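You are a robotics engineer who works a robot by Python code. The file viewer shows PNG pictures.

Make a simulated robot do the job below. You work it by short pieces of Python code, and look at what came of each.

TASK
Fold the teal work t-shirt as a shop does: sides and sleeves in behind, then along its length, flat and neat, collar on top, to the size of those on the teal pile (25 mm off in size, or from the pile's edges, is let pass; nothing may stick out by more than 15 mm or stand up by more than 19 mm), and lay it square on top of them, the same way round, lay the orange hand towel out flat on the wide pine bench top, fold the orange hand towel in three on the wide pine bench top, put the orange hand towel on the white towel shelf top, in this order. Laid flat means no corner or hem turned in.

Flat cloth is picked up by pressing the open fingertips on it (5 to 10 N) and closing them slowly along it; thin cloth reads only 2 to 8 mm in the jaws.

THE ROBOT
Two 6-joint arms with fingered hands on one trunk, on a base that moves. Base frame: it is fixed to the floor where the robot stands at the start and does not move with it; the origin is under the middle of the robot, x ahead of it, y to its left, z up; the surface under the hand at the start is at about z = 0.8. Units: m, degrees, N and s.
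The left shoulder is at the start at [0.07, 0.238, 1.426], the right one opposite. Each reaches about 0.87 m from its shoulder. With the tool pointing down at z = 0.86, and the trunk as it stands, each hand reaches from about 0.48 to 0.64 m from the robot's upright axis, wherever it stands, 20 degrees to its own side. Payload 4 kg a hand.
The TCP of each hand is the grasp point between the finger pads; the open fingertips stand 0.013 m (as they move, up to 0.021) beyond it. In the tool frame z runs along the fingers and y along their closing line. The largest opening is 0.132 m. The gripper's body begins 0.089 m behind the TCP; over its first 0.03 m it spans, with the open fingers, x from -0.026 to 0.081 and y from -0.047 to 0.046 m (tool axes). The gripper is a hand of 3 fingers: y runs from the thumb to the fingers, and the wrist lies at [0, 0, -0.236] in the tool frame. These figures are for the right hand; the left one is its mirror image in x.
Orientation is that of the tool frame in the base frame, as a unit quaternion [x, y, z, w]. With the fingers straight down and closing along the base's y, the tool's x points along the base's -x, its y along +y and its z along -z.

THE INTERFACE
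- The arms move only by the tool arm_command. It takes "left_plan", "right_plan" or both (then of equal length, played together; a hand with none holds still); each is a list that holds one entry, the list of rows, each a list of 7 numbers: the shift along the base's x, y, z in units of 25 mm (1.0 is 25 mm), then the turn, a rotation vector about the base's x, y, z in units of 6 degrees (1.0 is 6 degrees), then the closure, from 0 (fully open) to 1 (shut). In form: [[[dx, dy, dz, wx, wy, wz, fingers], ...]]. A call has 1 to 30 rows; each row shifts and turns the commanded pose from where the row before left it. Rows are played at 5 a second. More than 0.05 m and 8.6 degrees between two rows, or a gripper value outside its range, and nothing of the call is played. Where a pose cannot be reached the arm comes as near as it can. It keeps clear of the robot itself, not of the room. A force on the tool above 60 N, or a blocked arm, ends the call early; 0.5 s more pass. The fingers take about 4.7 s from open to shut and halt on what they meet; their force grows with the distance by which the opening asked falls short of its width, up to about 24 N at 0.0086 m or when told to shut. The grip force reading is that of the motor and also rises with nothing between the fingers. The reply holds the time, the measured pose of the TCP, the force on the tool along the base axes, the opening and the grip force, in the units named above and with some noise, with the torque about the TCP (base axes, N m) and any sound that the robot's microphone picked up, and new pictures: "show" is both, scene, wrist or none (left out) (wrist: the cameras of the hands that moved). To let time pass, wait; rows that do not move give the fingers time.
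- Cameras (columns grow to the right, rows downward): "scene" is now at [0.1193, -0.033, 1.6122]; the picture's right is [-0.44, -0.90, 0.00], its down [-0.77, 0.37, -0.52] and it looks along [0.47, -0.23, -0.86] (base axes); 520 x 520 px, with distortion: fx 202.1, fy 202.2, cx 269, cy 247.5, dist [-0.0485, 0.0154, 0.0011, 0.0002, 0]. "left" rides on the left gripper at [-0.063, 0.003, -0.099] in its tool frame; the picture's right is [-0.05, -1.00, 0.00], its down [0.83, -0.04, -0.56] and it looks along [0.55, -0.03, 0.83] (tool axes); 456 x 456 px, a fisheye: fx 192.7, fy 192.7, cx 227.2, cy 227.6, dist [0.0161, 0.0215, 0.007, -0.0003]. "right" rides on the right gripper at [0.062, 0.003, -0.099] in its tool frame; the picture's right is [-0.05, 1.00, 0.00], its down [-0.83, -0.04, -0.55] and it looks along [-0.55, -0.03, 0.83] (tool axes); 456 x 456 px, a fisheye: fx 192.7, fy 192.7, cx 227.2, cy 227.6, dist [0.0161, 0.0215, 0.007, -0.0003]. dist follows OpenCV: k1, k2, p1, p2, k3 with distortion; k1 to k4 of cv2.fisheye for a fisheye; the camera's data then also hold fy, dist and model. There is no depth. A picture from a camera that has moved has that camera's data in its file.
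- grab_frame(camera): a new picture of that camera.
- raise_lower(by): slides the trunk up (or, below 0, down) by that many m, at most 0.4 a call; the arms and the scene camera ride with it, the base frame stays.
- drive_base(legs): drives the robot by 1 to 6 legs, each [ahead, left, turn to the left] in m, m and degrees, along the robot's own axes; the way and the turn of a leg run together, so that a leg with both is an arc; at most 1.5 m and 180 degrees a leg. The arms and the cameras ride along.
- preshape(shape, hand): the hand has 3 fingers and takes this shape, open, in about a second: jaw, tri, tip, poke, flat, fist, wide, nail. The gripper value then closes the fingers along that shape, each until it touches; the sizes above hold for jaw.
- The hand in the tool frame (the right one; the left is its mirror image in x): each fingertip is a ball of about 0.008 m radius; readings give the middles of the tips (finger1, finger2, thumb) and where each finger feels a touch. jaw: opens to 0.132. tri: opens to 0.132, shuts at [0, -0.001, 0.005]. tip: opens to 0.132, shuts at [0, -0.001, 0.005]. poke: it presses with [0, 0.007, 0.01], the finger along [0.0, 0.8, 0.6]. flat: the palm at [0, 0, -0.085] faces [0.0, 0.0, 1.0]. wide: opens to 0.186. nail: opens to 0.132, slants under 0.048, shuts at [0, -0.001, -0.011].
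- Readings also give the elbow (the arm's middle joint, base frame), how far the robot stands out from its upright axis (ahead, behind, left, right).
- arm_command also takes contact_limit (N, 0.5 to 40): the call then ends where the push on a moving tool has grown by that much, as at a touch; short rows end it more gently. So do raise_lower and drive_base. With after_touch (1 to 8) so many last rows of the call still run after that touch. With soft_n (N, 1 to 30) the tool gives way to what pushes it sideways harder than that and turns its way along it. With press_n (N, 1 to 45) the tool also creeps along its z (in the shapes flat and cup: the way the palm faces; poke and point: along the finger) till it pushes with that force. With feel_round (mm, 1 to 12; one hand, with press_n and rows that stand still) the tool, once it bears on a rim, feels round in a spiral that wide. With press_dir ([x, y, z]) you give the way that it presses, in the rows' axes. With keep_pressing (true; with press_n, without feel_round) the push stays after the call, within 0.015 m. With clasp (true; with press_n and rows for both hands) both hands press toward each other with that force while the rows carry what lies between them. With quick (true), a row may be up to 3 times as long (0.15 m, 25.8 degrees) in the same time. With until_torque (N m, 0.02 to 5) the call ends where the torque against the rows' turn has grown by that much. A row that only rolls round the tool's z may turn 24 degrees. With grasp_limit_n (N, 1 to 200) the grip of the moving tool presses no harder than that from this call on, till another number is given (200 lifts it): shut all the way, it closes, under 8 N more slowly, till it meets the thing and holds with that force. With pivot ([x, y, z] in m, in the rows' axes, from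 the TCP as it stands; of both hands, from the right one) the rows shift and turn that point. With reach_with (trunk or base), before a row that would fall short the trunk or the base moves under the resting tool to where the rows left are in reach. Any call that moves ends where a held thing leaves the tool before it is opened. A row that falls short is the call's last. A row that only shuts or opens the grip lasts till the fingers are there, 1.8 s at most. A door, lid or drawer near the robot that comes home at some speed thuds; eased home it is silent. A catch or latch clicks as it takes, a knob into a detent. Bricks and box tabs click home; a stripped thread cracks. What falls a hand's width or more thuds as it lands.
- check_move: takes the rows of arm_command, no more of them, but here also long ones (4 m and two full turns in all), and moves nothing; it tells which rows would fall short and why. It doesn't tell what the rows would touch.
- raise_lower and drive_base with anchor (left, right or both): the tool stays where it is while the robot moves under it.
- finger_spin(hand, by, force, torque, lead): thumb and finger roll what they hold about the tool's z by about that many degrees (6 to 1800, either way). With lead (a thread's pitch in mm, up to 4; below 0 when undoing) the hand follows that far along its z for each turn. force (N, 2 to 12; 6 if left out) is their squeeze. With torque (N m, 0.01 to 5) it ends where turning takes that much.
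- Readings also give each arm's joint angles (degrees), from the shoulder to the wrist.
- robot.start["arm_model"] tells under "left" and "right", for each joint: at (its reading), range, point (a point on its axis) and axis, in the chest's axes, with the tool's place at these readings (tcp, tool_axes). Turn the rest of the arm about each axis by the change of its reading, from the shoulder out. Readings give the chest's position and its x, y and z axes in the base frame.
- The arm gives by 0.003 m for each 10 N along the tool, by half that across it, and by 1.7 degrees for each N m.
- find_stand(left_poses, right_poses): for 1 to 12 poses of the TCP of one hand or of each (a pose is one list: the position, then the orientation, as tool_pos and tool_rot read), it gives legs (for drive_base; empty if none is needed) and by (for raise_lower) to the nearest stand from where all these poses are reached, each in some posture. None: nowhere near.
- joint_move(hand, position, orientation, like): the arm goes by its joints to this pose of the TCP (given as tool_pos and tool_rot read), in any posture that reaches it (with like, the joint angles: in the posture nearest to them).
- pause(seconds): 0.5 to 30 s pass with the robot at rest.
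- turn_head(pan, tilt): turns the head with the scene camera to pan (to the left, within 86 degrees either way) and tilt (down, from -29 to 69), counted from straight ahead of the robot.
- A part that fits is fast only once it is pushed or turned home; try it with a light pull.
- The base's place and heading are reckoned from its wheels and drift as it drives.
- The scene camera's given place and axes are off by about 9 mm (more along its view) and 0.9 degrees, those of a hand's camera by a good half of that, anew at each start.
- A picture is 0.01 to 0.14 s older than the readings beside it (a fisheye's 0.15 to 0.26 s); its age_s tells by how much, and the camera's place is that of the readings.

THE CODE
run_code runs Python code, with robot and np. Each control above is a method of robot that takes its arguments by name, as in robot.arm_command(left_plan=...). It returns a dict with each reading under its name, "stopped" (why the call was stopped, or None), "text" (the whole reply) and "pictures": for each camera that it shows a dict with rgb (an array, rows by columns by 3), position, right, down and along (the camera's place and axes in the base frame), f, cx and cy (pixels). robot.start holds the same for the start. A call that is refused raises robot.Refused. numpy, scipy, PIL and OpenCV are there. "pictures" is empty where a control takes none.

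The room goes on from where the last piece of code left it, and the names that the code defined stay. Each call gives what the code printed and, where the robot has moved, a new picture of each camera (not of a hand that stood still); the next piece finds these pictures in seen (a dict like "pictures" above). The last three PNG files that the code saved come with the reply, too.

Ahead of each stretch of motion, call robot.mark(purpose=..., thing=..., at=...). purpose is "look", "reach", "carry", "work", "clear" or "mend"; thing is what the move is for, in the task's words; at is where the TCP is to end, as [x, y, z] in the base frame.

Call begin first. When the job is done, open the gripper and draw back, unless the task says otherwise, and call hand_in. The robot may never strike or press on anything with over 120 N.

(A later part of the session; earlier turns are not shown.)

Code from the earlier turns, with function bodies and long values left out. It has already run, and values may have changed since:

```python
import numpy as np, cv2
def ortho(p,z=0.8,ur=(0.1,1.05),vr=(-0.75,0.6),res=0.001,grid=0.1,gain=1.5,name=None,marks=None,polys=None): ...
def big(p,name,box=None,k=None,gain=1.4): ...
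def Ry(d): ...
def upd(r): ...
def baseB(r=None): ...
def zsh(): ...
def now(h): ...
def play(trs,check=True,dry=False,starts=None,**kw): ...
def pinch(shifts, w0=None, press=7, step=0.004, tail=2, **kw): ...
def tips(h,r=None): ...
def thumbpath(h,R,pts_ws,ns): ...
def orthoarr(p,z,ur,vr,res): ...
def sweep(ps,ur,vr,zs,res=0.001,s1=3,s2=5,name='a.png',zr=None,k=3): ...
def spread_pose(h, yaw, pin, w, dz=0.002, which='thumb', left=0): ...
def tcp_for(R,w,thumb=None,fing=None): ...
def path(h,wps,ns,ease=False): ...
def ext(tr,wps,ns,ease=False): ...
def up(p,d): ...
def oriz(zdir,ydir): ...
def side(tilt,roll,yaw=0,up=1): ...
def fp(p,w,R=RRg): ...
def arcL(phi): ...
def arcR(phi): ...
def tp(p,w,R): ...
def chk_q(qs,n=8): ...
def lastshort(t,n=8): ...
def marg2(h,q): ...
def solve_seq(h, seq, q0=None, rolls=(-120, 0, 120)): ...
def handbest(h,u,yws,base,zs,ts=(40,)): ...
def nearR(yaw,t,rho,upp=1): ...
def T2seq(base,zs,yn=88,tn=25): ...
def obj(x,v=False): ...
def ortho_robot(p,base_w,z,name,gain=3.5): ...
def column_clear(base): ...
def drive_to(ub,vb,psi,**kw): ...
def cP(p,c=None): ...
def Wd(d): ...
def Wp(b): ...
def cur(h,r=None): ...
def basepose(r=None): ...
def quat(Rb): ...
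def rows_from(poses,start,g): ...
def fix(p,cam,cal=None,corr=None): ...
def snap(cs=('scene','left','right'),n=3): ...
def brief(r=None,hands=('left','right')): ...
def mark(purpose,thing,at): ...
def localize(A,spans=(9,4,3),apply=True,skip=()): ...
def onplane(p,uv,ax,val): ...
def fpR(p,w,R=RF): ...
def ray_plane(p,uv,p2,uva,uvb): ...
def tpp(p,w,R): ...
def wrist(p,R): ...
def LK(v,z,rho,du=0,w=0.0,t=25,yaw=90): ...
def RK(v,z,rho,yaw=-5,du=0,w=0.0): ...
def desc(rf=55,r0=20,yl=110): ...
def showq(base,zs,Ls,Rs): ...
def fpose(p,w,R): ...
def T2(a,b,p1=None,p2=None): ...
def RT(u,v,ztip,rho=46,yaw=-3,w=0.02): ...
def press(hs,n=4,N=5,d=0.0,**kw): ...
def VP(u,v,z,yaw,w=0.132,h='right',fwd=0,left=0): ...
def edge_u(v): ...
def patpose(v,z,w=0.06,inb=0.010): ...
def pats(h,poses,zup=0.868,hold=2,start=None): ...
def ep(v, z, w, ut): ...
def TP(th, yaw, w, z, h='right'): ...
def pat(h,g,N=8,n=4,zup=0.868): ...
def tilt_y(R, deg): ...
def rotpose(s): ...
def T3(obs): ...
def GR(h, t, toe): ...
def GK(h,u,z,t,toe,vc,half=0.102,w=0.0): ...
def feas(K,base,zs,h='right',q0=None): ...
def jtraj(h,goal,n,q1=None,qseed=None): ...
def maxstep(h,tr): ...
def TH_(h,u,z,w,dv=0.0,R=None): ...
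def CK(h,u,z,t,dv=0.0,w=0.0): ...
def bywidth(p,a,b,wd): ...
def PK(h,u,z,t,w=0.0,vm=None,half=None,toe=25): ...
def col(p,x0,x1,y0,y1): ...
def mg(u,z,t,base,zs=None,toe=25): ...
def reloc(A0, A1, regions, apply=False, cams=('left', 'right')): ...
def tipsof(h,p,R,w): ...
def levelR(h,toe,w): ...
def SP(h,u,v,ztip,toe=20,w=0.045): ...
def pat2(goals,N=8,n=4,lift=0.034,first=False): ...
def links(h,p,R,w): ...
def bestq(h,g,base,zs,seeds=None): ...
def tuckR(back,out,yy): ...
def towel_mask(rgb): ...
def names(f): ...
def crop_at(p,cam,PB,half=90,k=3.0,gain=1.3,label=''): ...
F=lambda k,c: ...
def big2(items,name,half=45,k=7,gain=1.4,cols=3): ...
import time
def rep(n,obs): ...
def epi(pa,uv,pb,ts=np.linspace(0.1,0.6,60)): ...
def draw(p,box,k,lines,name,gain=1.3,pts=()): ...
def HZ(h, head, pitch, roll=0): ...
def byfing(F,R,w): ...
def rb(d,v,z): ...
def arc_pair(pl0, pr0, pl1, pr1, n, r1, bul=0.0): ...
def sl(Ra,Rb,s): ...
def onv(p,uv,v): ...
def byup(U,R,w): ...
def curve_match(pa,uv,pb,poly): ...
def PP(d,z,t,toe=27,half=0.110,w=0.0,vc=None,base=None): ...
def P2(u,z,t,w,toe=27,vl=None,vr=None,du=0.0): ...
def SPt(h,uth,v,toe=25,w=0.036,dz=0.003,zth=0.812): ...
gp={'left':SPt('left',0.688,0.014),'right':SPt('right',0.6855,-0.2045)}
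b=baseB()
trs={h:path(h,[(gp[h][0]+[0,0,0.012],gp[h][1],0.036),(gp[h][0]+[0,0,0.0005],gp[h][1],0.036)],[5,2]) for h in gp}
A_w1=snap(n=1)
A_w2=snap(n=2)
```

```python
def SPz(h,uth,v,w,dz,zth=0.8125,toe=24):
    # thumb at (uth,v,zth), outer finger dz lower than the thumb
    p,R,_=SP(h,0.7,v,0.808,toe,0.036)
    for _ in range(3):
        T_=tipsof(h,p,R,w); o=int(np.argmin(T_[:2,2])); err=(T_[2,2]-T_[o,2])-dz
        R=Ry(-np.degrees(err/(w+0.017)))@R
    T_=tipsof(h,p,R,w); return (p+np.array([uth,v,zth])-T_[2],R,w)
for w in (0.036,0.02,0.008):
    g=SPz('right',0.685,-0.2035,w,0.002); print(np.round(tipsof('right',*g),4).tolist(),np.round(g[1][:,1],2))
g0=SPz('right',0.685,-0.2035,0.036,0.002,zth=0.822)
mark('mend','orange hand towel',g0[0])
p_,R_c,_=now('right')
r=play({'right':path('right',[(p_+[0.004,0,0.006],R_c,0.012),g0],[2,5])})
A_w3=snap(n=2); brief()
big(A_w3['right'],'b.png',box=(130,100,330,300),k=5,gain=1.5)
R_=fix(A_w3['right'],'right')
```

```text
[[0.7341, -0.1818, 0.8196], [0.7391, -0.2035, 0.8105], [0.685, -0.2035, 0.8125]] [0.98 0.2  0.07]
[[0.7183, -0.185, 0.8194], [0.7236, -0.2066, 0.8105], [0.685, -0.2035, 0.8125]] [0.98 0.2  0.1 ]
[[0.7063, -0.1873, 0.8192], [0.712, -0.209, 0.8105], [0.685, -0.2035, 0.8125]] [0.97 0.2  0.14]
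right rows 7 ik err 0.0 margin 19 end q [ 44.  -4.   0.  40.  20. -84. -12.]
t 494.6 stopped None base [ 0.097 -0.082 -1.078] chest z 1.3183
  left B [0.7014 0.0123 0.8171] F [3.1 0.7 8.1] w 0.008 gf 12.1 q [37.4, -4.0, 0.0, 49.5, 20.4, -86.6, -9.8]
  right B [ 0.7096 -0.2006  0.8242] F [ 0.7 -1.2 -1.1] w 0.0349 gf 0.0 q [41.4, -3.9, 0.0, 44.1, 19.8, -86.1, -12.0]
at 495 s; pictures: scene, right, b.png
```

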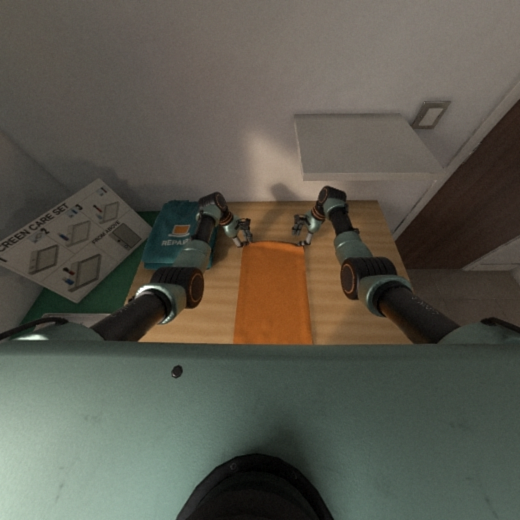

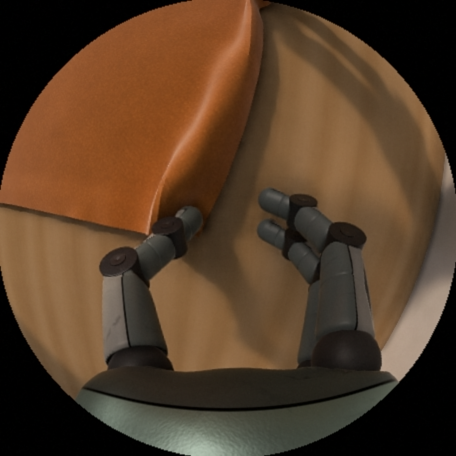

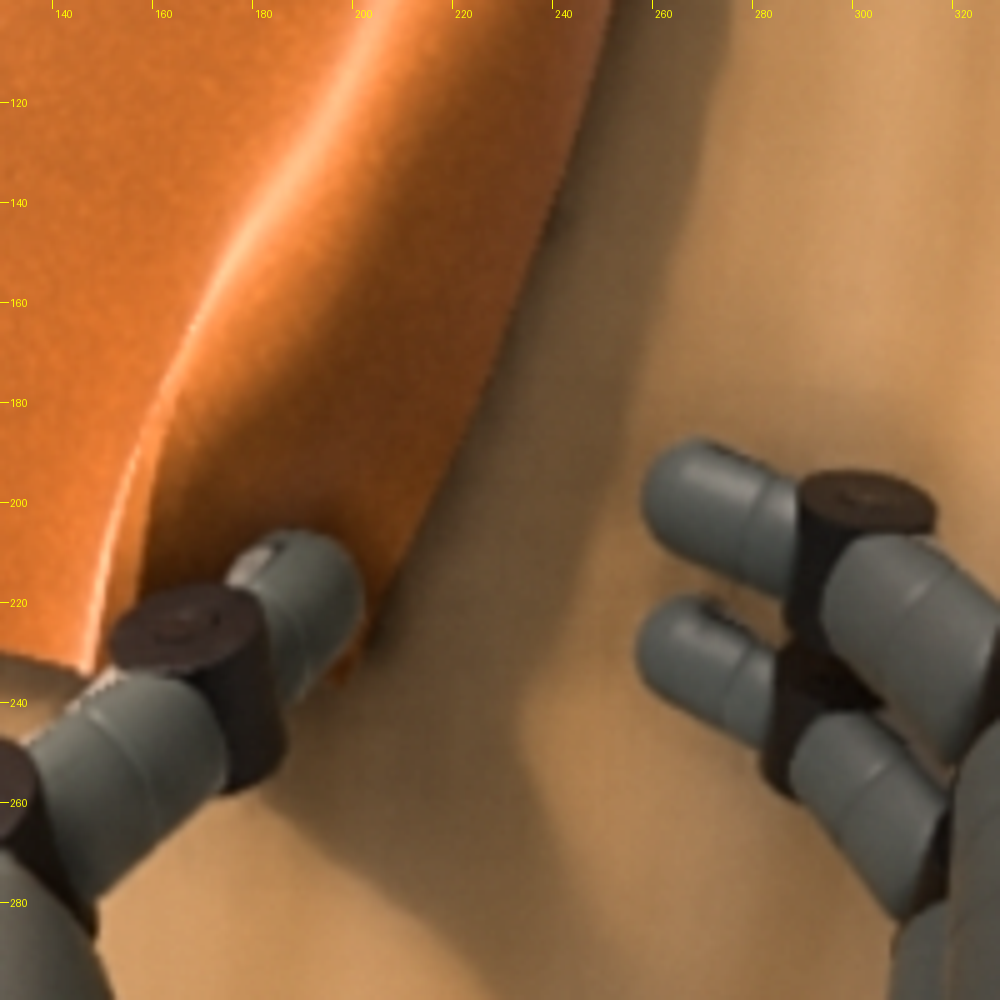

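```python
g1=SPz('right',0.697,-0.2035,0.036,0.002,zth=0.838)
r=play({'right':path('right',[g1],[3])})
time.sleep(0.8)
A_w4=snap(n=2); brief()
big(A_w4['right'],'b.png',box=(100,60,330,300),k=4,gain=1.5)
R_=fix(A_w4['right'],'right')
ortho(R_,z=0.804,ur=(0.6,0.78),vr=(-0.27,0.0),res=0.0003,grid=0.02,gain=1.6,name='a.png')
```

```text
right rows 3 ik err 0.0001 margin 19 end q [ 47.  -4.   0.  38.  20. -85. -12.]
t 495.6 stopped None base [ 0.097 -0.082 -1.078] chest z 1.3183
  left B [0.7014 0.0123 0.8171] F [2.9 0.6 7.8] w 0.008 gf 11.5 q [37.3, -4.0, 0.0, 49.5, 20.4, -86.7, -9.8]
  right B [ 0.7225 -0.1998  0.8431] F [ 0.8 -1.5 -0.9] w 0.0349 gf 0.0 q [44.1, -4.0, 0.0, 42.7, 19.9, -87.0, -11.6]
at 496 s; pictures: scene, right, b.png, a.png
```

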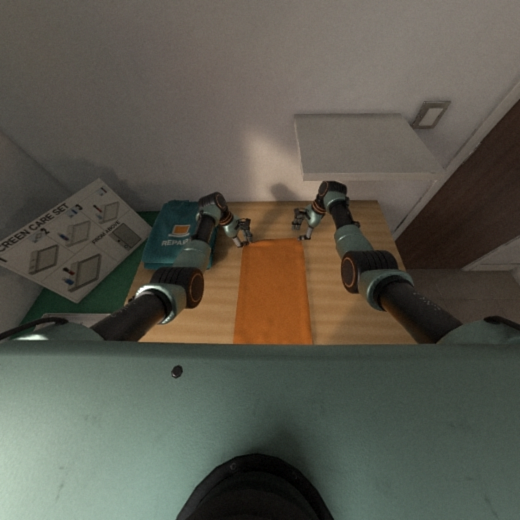

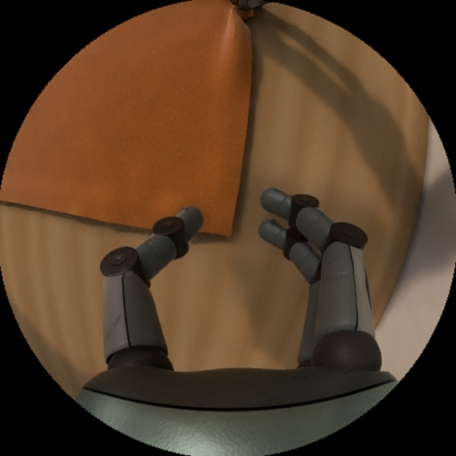

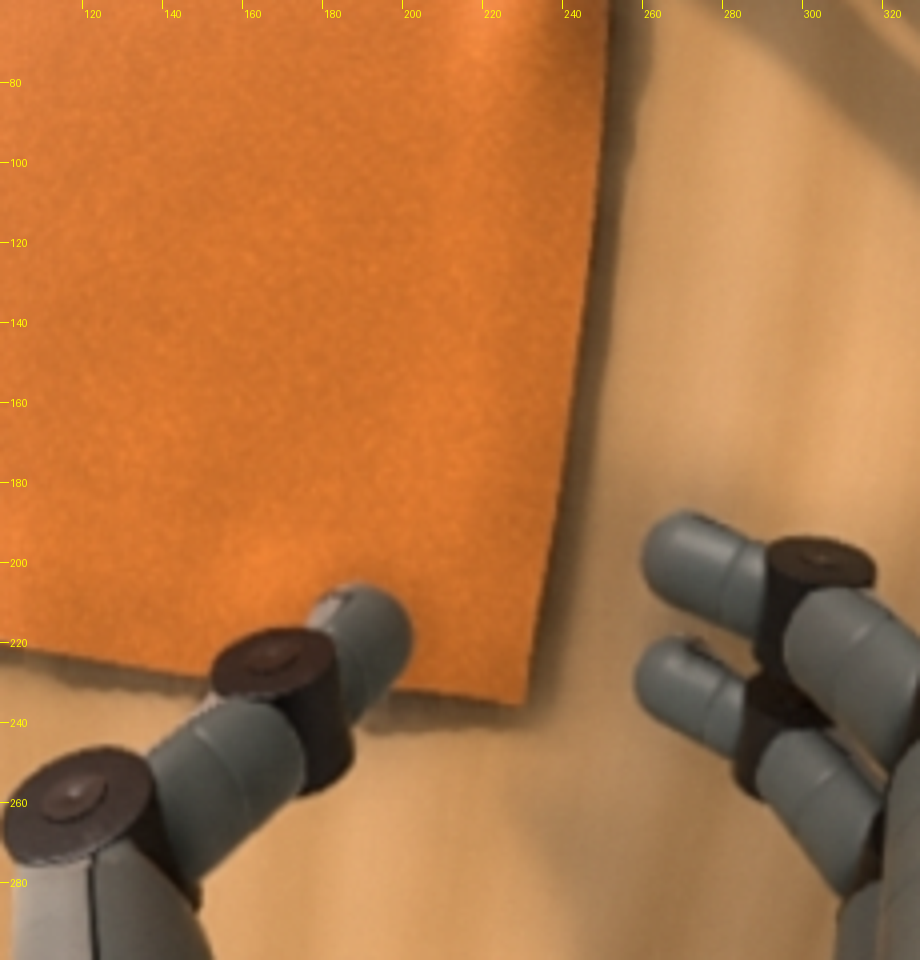

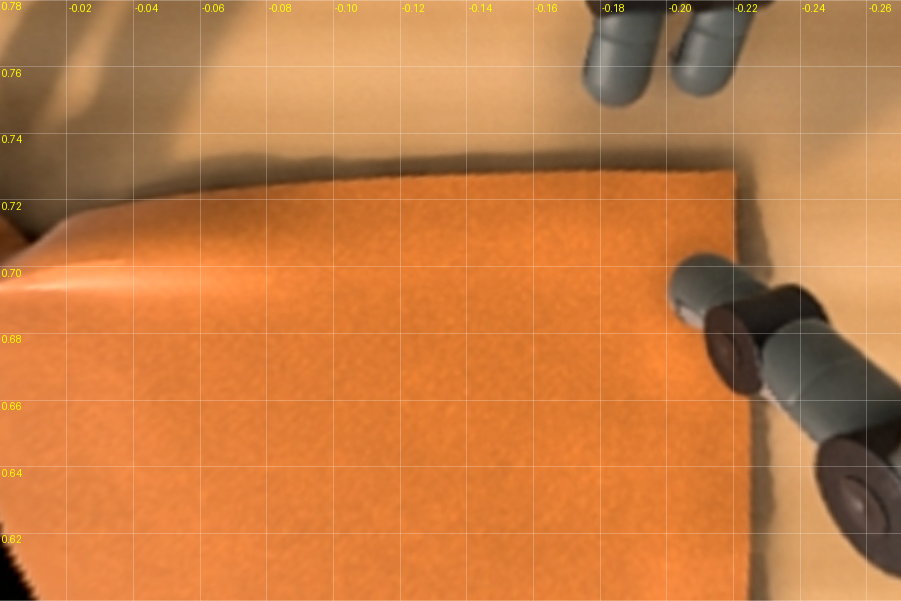

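```python
ut,vt=0.688,-0.201
ga=SPz('right',ut,vt,0.036,0.002,zth=0.8125)
r=play({'right':path('right',[(ga[0]+[0,0,0.008],ga[1],0.036),ga],[3,2])}); brief(hands=('right',))
ws=[0.036,0.036,0.032,0.028,0.024,0.020,0.016,0.012,0.008,0.004,0.0,0.0,0.0]
tr=[]
for w in ws:
    p_,R_c,_=SPz('right',ut,vt,max(w,0.006),0.002 if w>0.02 else 0.0012,zth=0.8125); tr.append((p_,R_c,w))
r=play({'right':tr},press_n=6,press_dir=[0,0,-1],grasp_limit_n=12); brief()
for h in gp: print(np.round(tips(h),4).tolist())
A_w5=snap(n=2)
big(A_w5['left'],'a.png',box=(130,100,330,300),k=5,gain=1.8); big(A_w5['right'],'b.png',box=(130,100,330,300),k=5,gain=1.5)
```

```text
right rows 5 ik err 0.0002 margin 19 end q [ 45.  -4.   0.  35.  20. -81. -13.]
t 497.4 stopped None base [ 0.097 -0.082 -1.078] chest z 1.3183
  right B [ 0.7155 -0.1971  0.8187] F [ 0.2 -1.   0.5] w 0.0349 gf 0.0 q [43.6, -4.1, 0.0, 39.2, 19.9, -83.2, -12.9]
right rows 13 ik err 0.0002 margin 19 end q [ 33.  -4.   0.  56.  19. -84. -14.]
t 500.5 stopped None base [ 0.097 -0.082 -1.078] chest z 1.3183
  left B [0.7008 0.0124 0.8173] F [2.6 0.1 8.2] w 0.007 gf 11.7 q [37.5, -4.0, 0.0, 49.2, 20.4, -86.6, -9.9]
  right B [ 0.7008 -0.2001  0.8156] F [ 3.3 -0.7  5.4] w 0.0064 gf 12.3 q [31.5, -4.4, 0.0, 58.8, 18.6, -83.5, -13.4]
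[[0.7045, -0.0003, 0.8201], [0.7134, 0.0197, 0.8091], [0.6945, 0.0126, 0.8153]]
[[0.7031, -0.1873, 0.8186], [0.7108, -0.2087, 0.8107], [0.6977, -0.2008, 0.8144]]
at 501 s; pictures: scene, right, a.png, b.png
```

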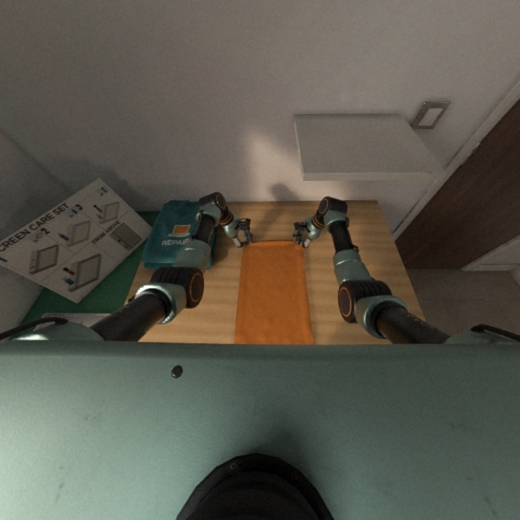

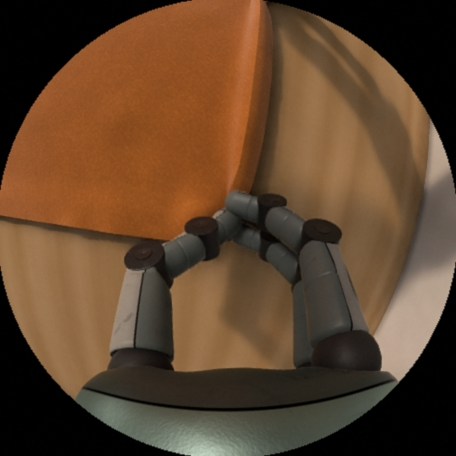

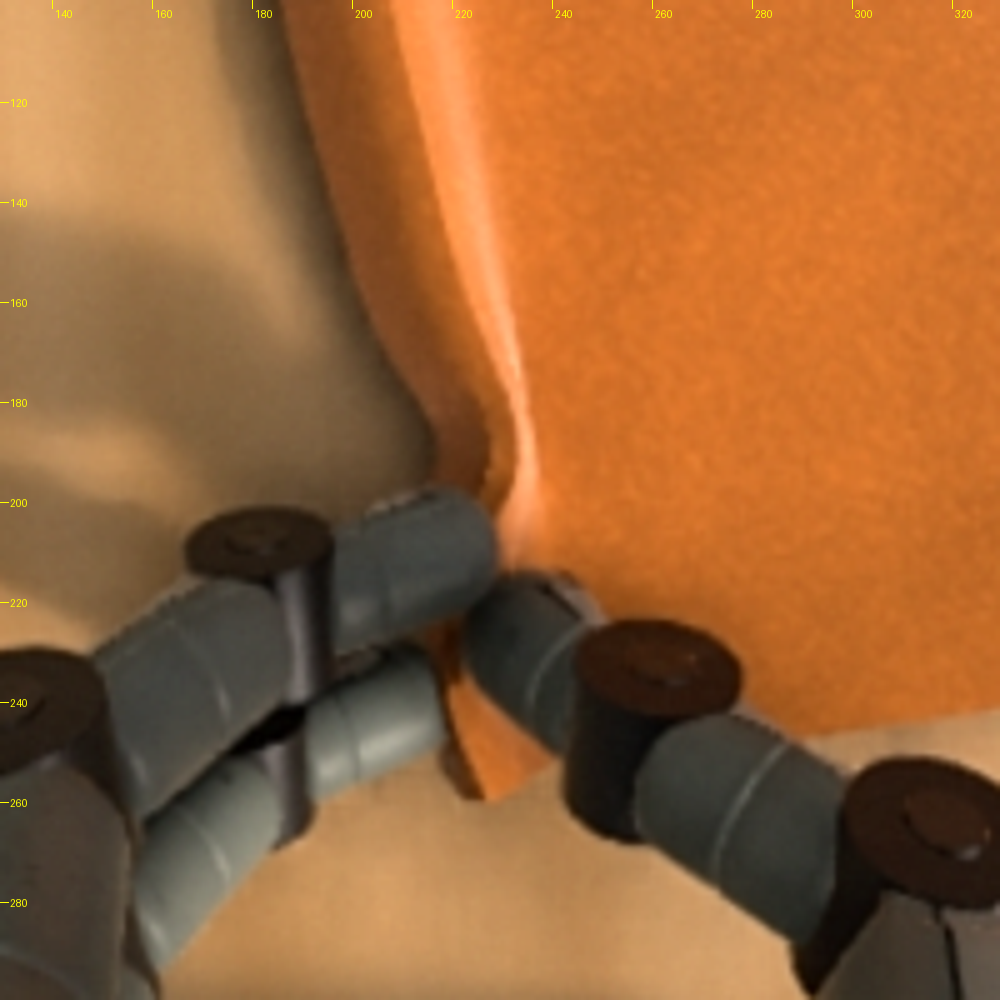

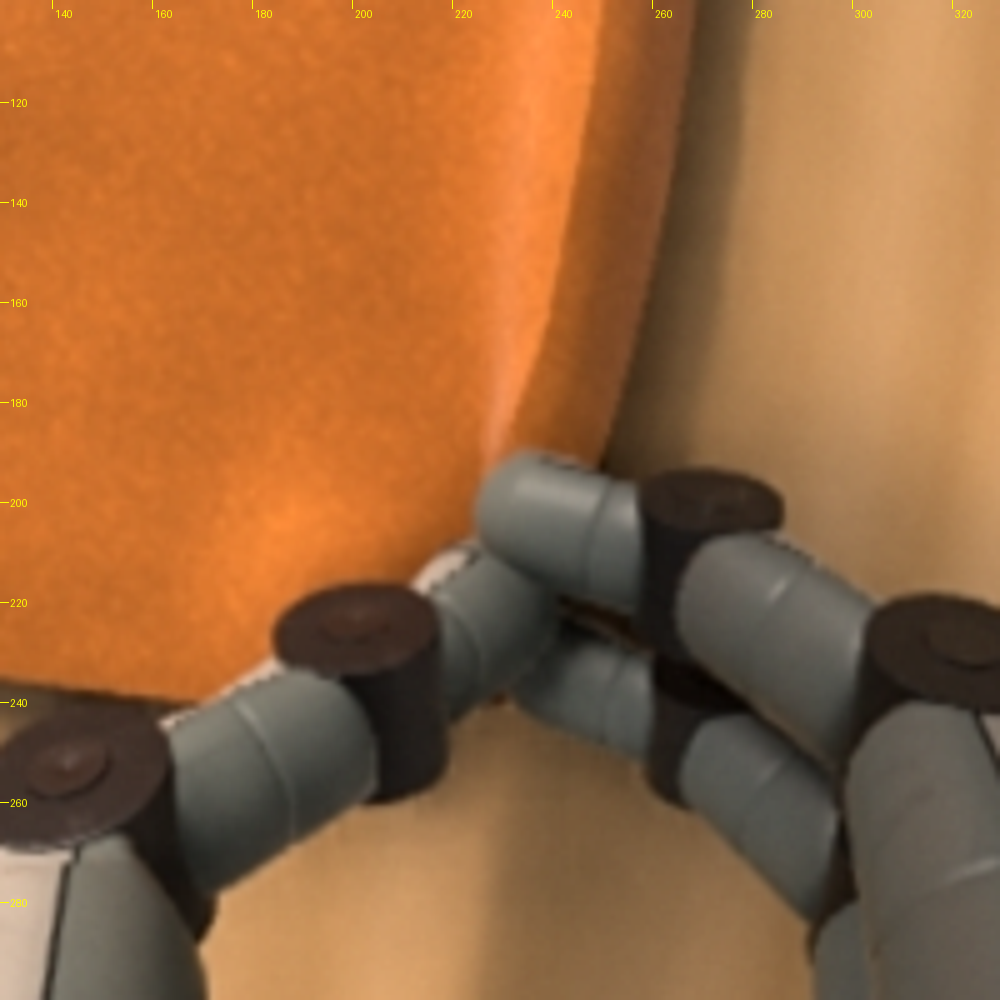

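```python
mark('work','orange hand towel',np.array([0.47,0.012,0.83]))
trs={h:path(h,[(now(h)[0]+[-0.004,0,0.026],now(h)[1],0.0)],[4]) for h in gp}
r=play(trs); brief()
for h in gp: print(np.round(tips(h),4).tolist())
A_w6=snap(n=2)
big(A_w6['left'],'a.png',box=(130,60,330,300),k=4,gain=1.8); big(A_w6['right'],'b.png',box=(130,60,330,300),k=4,gain=1.5); big(A_w6['scene'],'c.png',box=(220,210,330,290),k=8,gain=1.4)
```

```text
left rows 4 ik err 0.0001 margin 19 end q [ 37.  -4.   0.  54.  20. -91.  -8.]
right rows 4 ik err 0.0001 margin 18 end q [ 32.  -5.   0.  63.  18. -88. -12.]
t 502.2 stopped stopped in row 4 (right hand): the held thing left the tool; the commanded pose is now the measured one base [ 0.097 -0.082 -1.078] chest z 1.3182
  left B [0.695  0.0121 0.839 ] F [ 0.4  0.6 -0.7] w 0.0042 gf 5.1 q [35.5, -4.3, 0.0, 56.5, 20.1, -92.0, -7.7]
  right B [ 0.6947 -0.2012  0.8376] F [ 1.  -1.2 -1. ] w 0.0 gf 12.1 q [30.1, -4.6, 0.0, 65.2, 18.3, -88.8, -11.6]
[[0.6987, -0.0019, 0.8402], [0.7071, 0.0186, 0.8301], [0.6887, 0.0123, 0.837]]
[[0.6952, -0.1885, 0.8382], [0.7011, -0.2103, 0.8299], [0.6922, -0.2005, 0.8361]]
at 502 s; pictures: scene, right, left, a.png, b.png, c.png
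```

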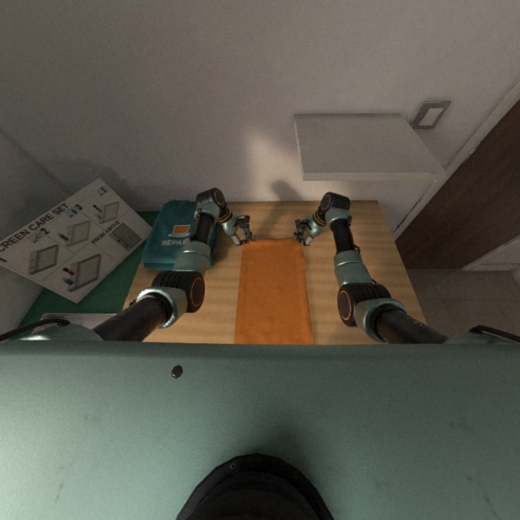

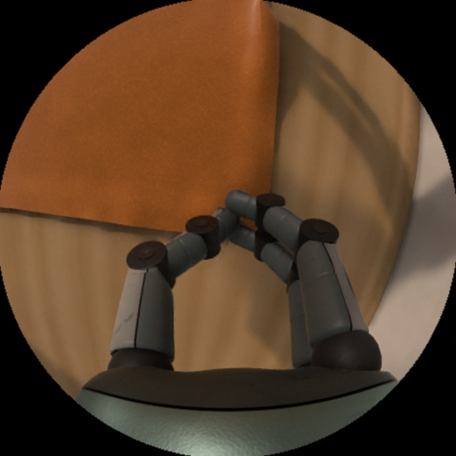

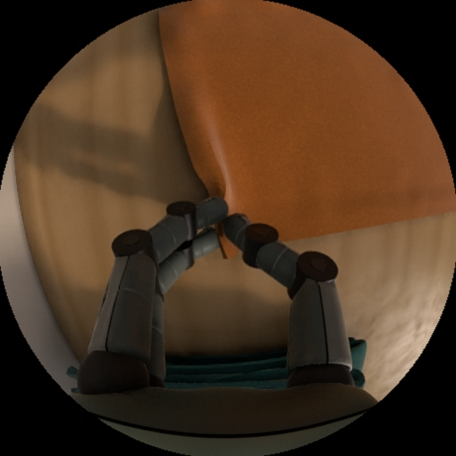

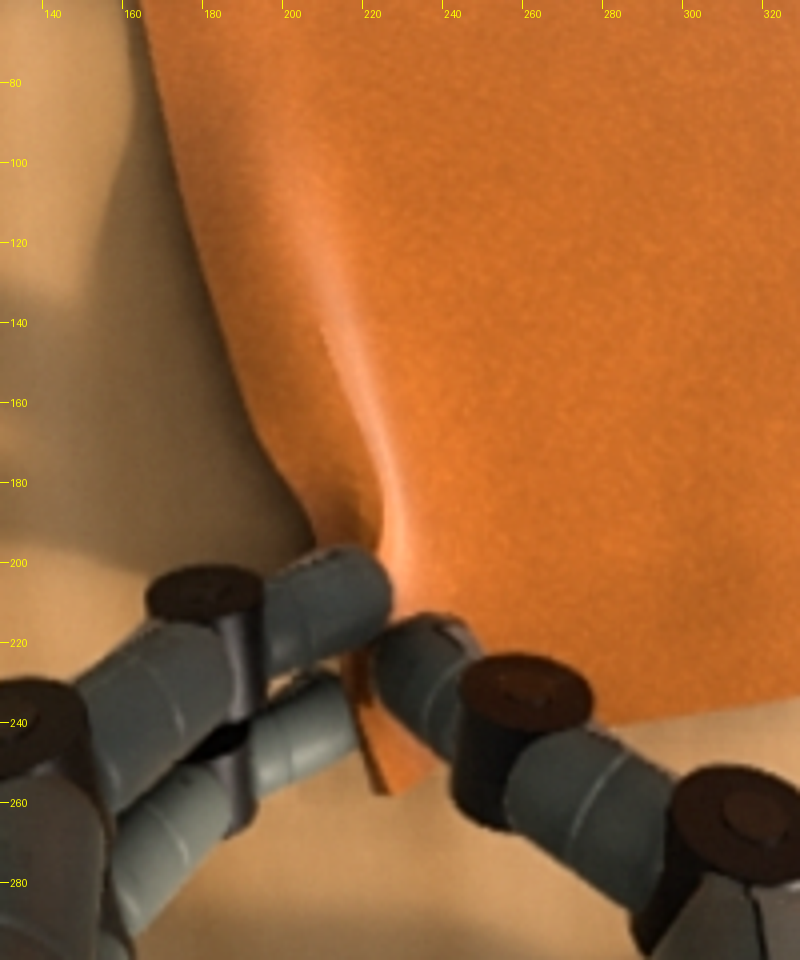

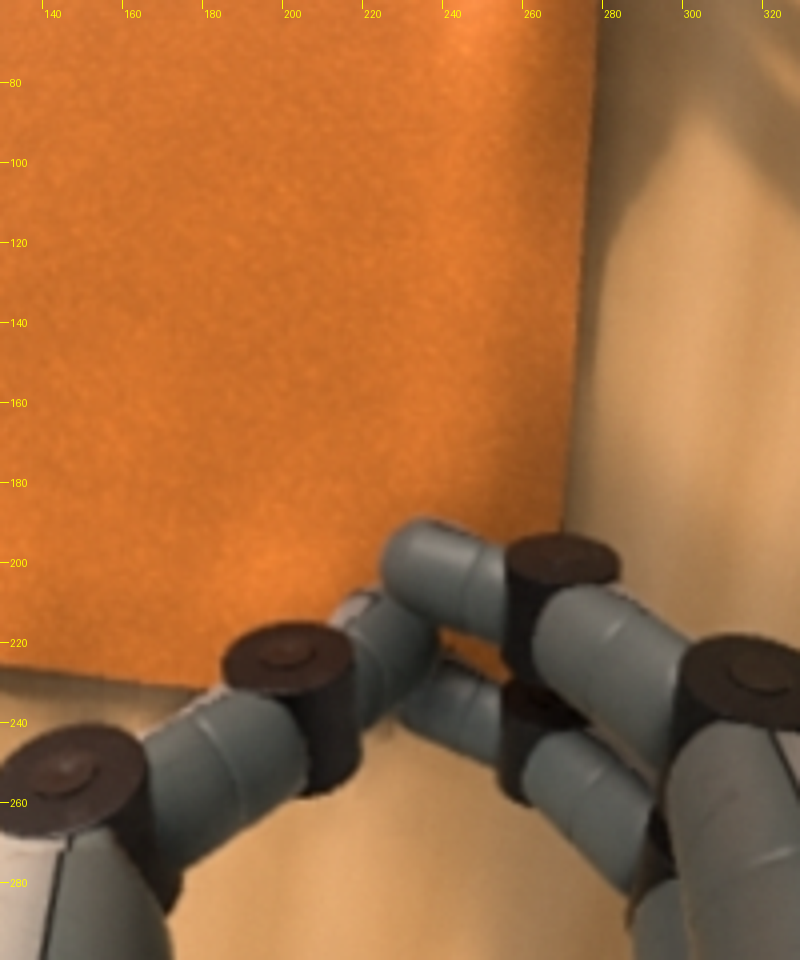

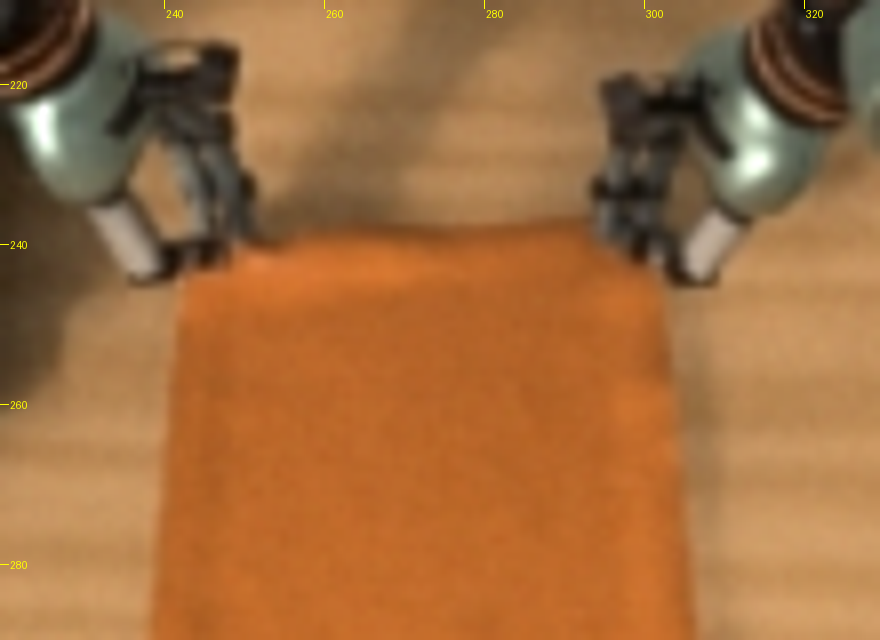

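```python
for toe in (12,15,18):
    g=SPz('right',0.683,-0.19,0.050,0.002,toe=toe); print(toe,np.round(tipsof('right',*g),4).tolist(),bestq('right',g,b,zsh()),bestq('right',SPz('right',0.683,-0.19,0.008,0.002,toe=toe),b,zsh()))
g1=SPz('right',0.684,-0.192,0.050,0.002,zth=0.832,toe=17)
mark('mend','orange hand towel',g1[0])
pl_=now('left')
r=play({'right':path('right',[g1],[8]),'left':[(pl_[0],pl_[1],0.0)]*8}); brief()
A_w7=snap(n=2)
R_=fix(A_w7['right'],'right')
ortho(R_,z=0.804,ur=(0.6,0.78),vr=(-0.27,0.03),res=0.0003,grid=0.02,gain=1.6,name='a.png')
big(A_w7['left'],'b.png',box=(130,60,330,300),k=4,gain=1.8)
```

```text
12 [[0.7457, -0.1641, 0.8153], [0.7508, -0.187, 0.8105], [0.683, -0.19, 0.8125]] (18, [48.0, -10.0, 0.0, 32.0, 5.0, -80.0, -7.0]) (10, [38.0, -10.0, 0.0, 50.0, 4.0, -86.0, -8.0])
15 [[0.7457, -0.1644, 0.8164], [0.7508, -0.1871, 0.8105], [0.683, -0.19, 0.8125]] (18, [48.0, -8.0, 0.0, 32.0, 9.0, -80.0, -9.0]) (13, [37.0, -9.0, 0.0, 52.0, 7.0, -86.0, -9.0])
18 [[0.7458, -0.1647, 0.8175], [0.7508, -0.1871, 0.8105], [0.683, -0.19, 0.8125]] (18, [48.0, -7.0, 0.0, 32.0, 12.0, -80.0, -10.0]) (16, [36.0, -8.0, 0.0, 53.0, 11.0, -86.0, -10.0])
right rows 8 ik err 0.0 margin 15 end q [ 46.  -8.   0.  38.  11. -85.  -9.]
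left rows 8 ik err 0.0 margin 19 end q [ 37.  -4.   0.  53.  20. -91.  -8.]
t 504.3 stopped None base [ 0.097 -0.082 -1.078] chest z 1.3182
  left B [0.6953 0.0122 0.8389] F [ 0.6  0.6 -0.6] w 0.0 gf 5.1 q [35.5, -4.3, 0.0, 56.6, 20.1, -92.0, -7.7]
  right B [ 0.7167 -0.1857  0.8378] F [ 0.7 -0.9 -0.9] w 0.0486 gf 0.0 q [43.1, -8.0, 0.0, 44.7, 10.4, -87.7, -8.2]
at 504 s; pictures: scene, right, left, a.png, b.png
```

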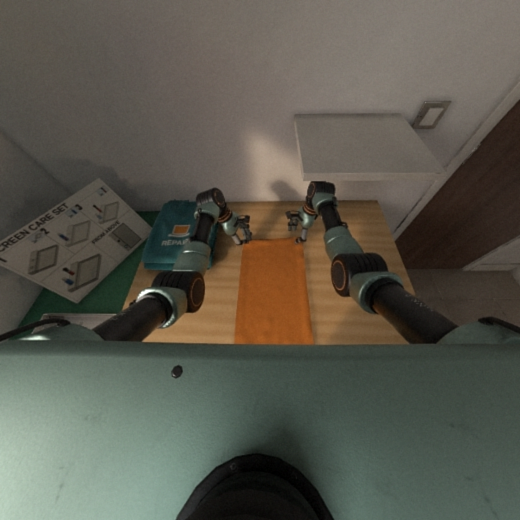

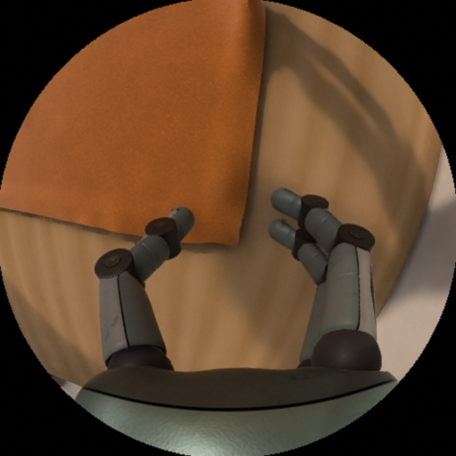

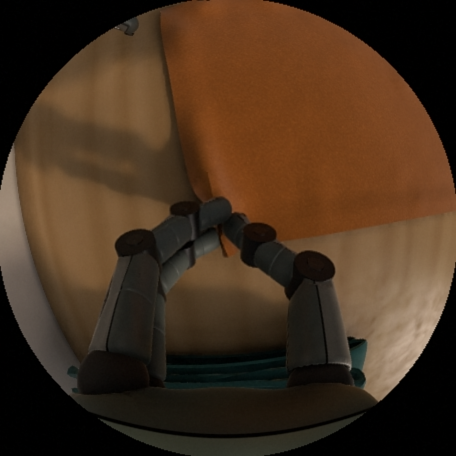

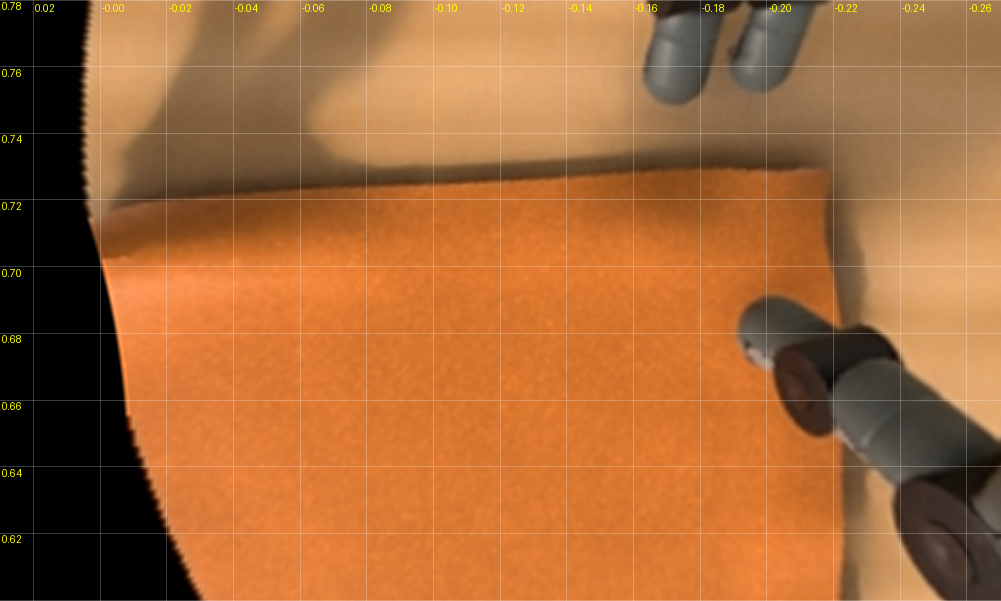

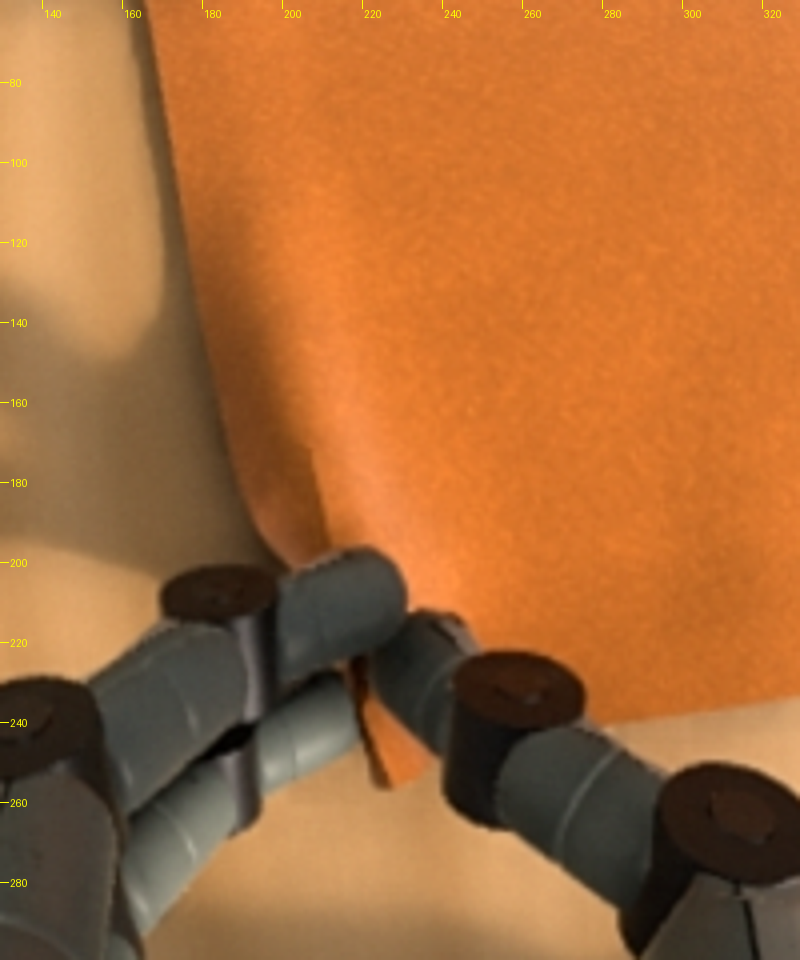

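```python
pl_=now('left')
gl1=SPz('left',0.680,0.005,0.050,0.002,zth=0.835,toe=15); gr1=SPz('right',0.680,-0.191,0.050,0.002,zth=0.835,toe=15)
r=play({'left':path('left',[(pl_[0]+[0.004,0,0.004],pl_[1],0.016),gl1],[3,6]),'right':path('right',[gr1],[9])}); brief()
time.sleep(0.5)
A_w8=snap(n=3)
L_,R_=fix(A_w8['left'],'left'),fix(A_w8['right'],'right')
ortho(L_,z=0.804,ur=(0.62,0.78),vr=(-0.25,0.07),res=0.0003,grid=0.02,gain=1.9,name='a.png')
ortho(R_,z=0.804,ur=(0.62,0.78),vr=(-0.25,0.07),res=0.0003,grid=0.02,gain=1.6,name='b.png')
```

```text
left rows 9 ik err 0.0002 margin 14 end q [ 43.  -9.   0.  45.   8. -88.  -5.]
right rows 9 ik err 0.0001 margin 14 end q [ 45.  -9.   0.  42.   8. -87.  -8.]
t 507.1 stopped None base [ 0.097 -0.082 -1.078] chest z 1.3182
  left B [ 0.7133 -0.0015  0.8401] F [ 0.5  0.3 -0.5] w 0.049 gf 0.1 q [40.8, -9.3, 0.0, 49.4, 7.2, -89.7, -5.3]
  right B [ 0.7142 -0.1858  0.8408] F [ 0.7 -0.8 -0.6] w 0.0493 gf 0.0 q [42.6, -8.7, 0.0, 46.3, 8.3, -89.1, -7.5]
at 507 s; pictures: scene, right, left, a.png, b.png
```

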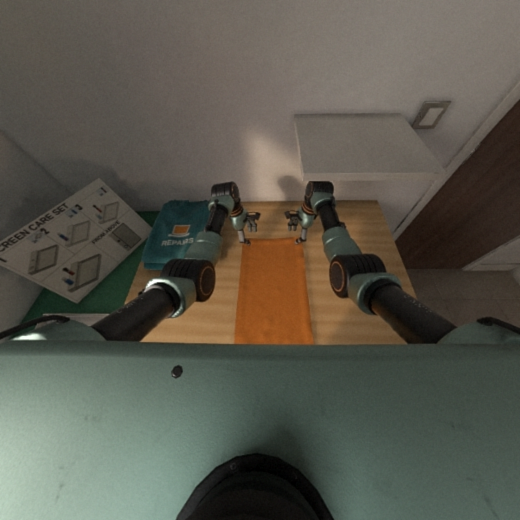

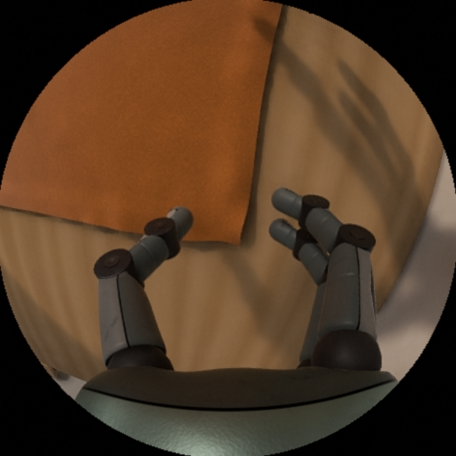

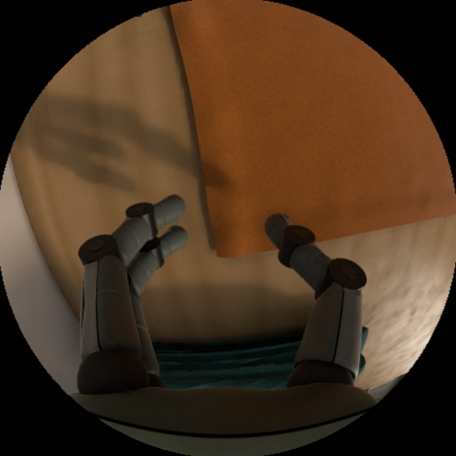

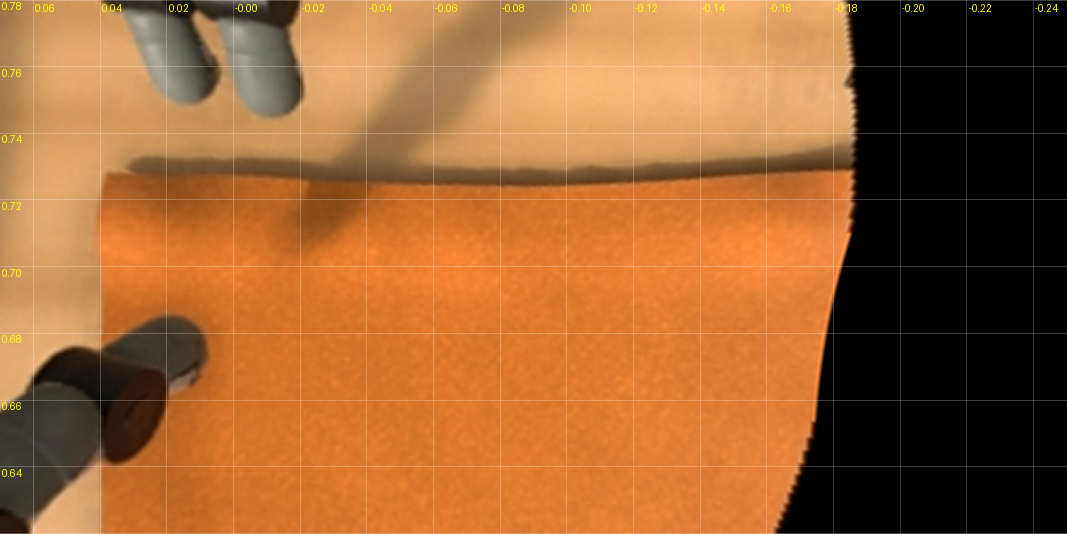

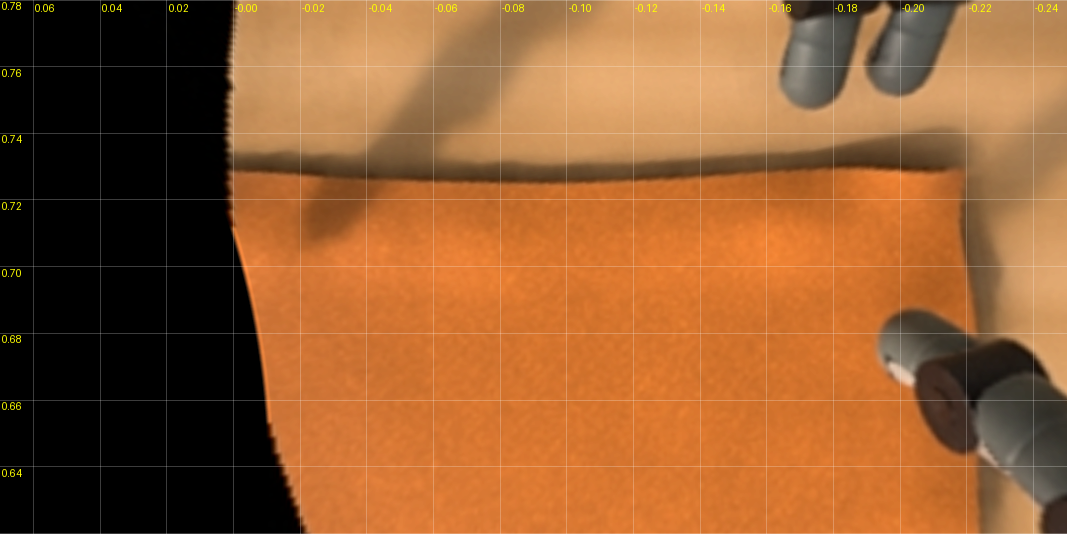

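```python
TH_={'left':(0.673,0.012),'right':(0.674,-0.192)}
ga={h:SPz(h,*TH_[h],0.051,0.003,zth=0.8125,toe=15) for h in TH_}
r=play({h:path(h,[(ga[h][0]+[0,0,0.007],ga[h][1],0.051),ga[h]],[3,2]) for h in ga})
ws=[0.051,0.051,0.051]+list(np.arange(0.047,0.003,-0.004))+[0.0,0.0,0.0]
trs={h:[SPz(h,*TH_[h],max(w,0.008),0.003 if w>0.03 else 0.002,zth=0.8125,toe=15)[:2]+(w,) for w in ws] for h in ga}
r=play(trs,press_n=7,press_dir=[0,0,-1],grasp_limit_n=16); brief()
for h in gp:
    T_=tips(h); print(np.round(T_,4).tolist(),np.round(np.linalg.norm(T_[:2]-T_[2],axis=1),4))
A_w9=snap(n=2)
big(A_w9['left'],'a.png',box=(130,100,330,300),k=5,gain=1.8); big(A_w9['right'],'b.png',box=(130,100,330,300),k=5,gain=1.5)
```

```text
left rows 5 ik err 0.0001 margin 14 end q [ 43.  -8.   0.  42.   9. -85.  -6.]
right rows 5 ik err 0.0001 margin 14 end q [ 46.  -8.   0.  36.   9. -83.  -8.]
left rows 17 ik err 0.0001 margin 14 end q [ 32.  -9.   0.  59.   7. -89.  -7.]
right rows 17 ik err 0.0001 margin 14 end q [ 34.  -9.   0.  56.   7. -88.  -9.]
t 512.4 stopped None base [ 0.097 -0.082 -1.078] chest z 1.3183
  left B [0.6878 0.0097 0.8146] F [ 3.1 -2.2  7.7] w 0.0102 gf 16.7 q [31.3, -8.8, 0.0, 60.4, 6.7, -88.1, -7.4]
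  right B [ 0.6887 -0.1894  0.8146] F [2.7 0.6 8.2] w 0.0102 gf 16.0 q [32.9, -9.1, 0.0, 57.7, 6.6, -87.5, -8.9]
[[0.6953, -0.0054, 0.8148], [0.7014, 0.0179, 0.8101], [0.6823, 0.0108, 0.8136]] [0.0209 0.0207]
[[0.6967, -0.1755, 0.8155], [0.7015, -0.1974, 0.8102], [0.6814, -0.1904, 0.8139]] [0.0214 0.0216]
at 512 s; pictures: scene, right, left, a.png, b.png
```

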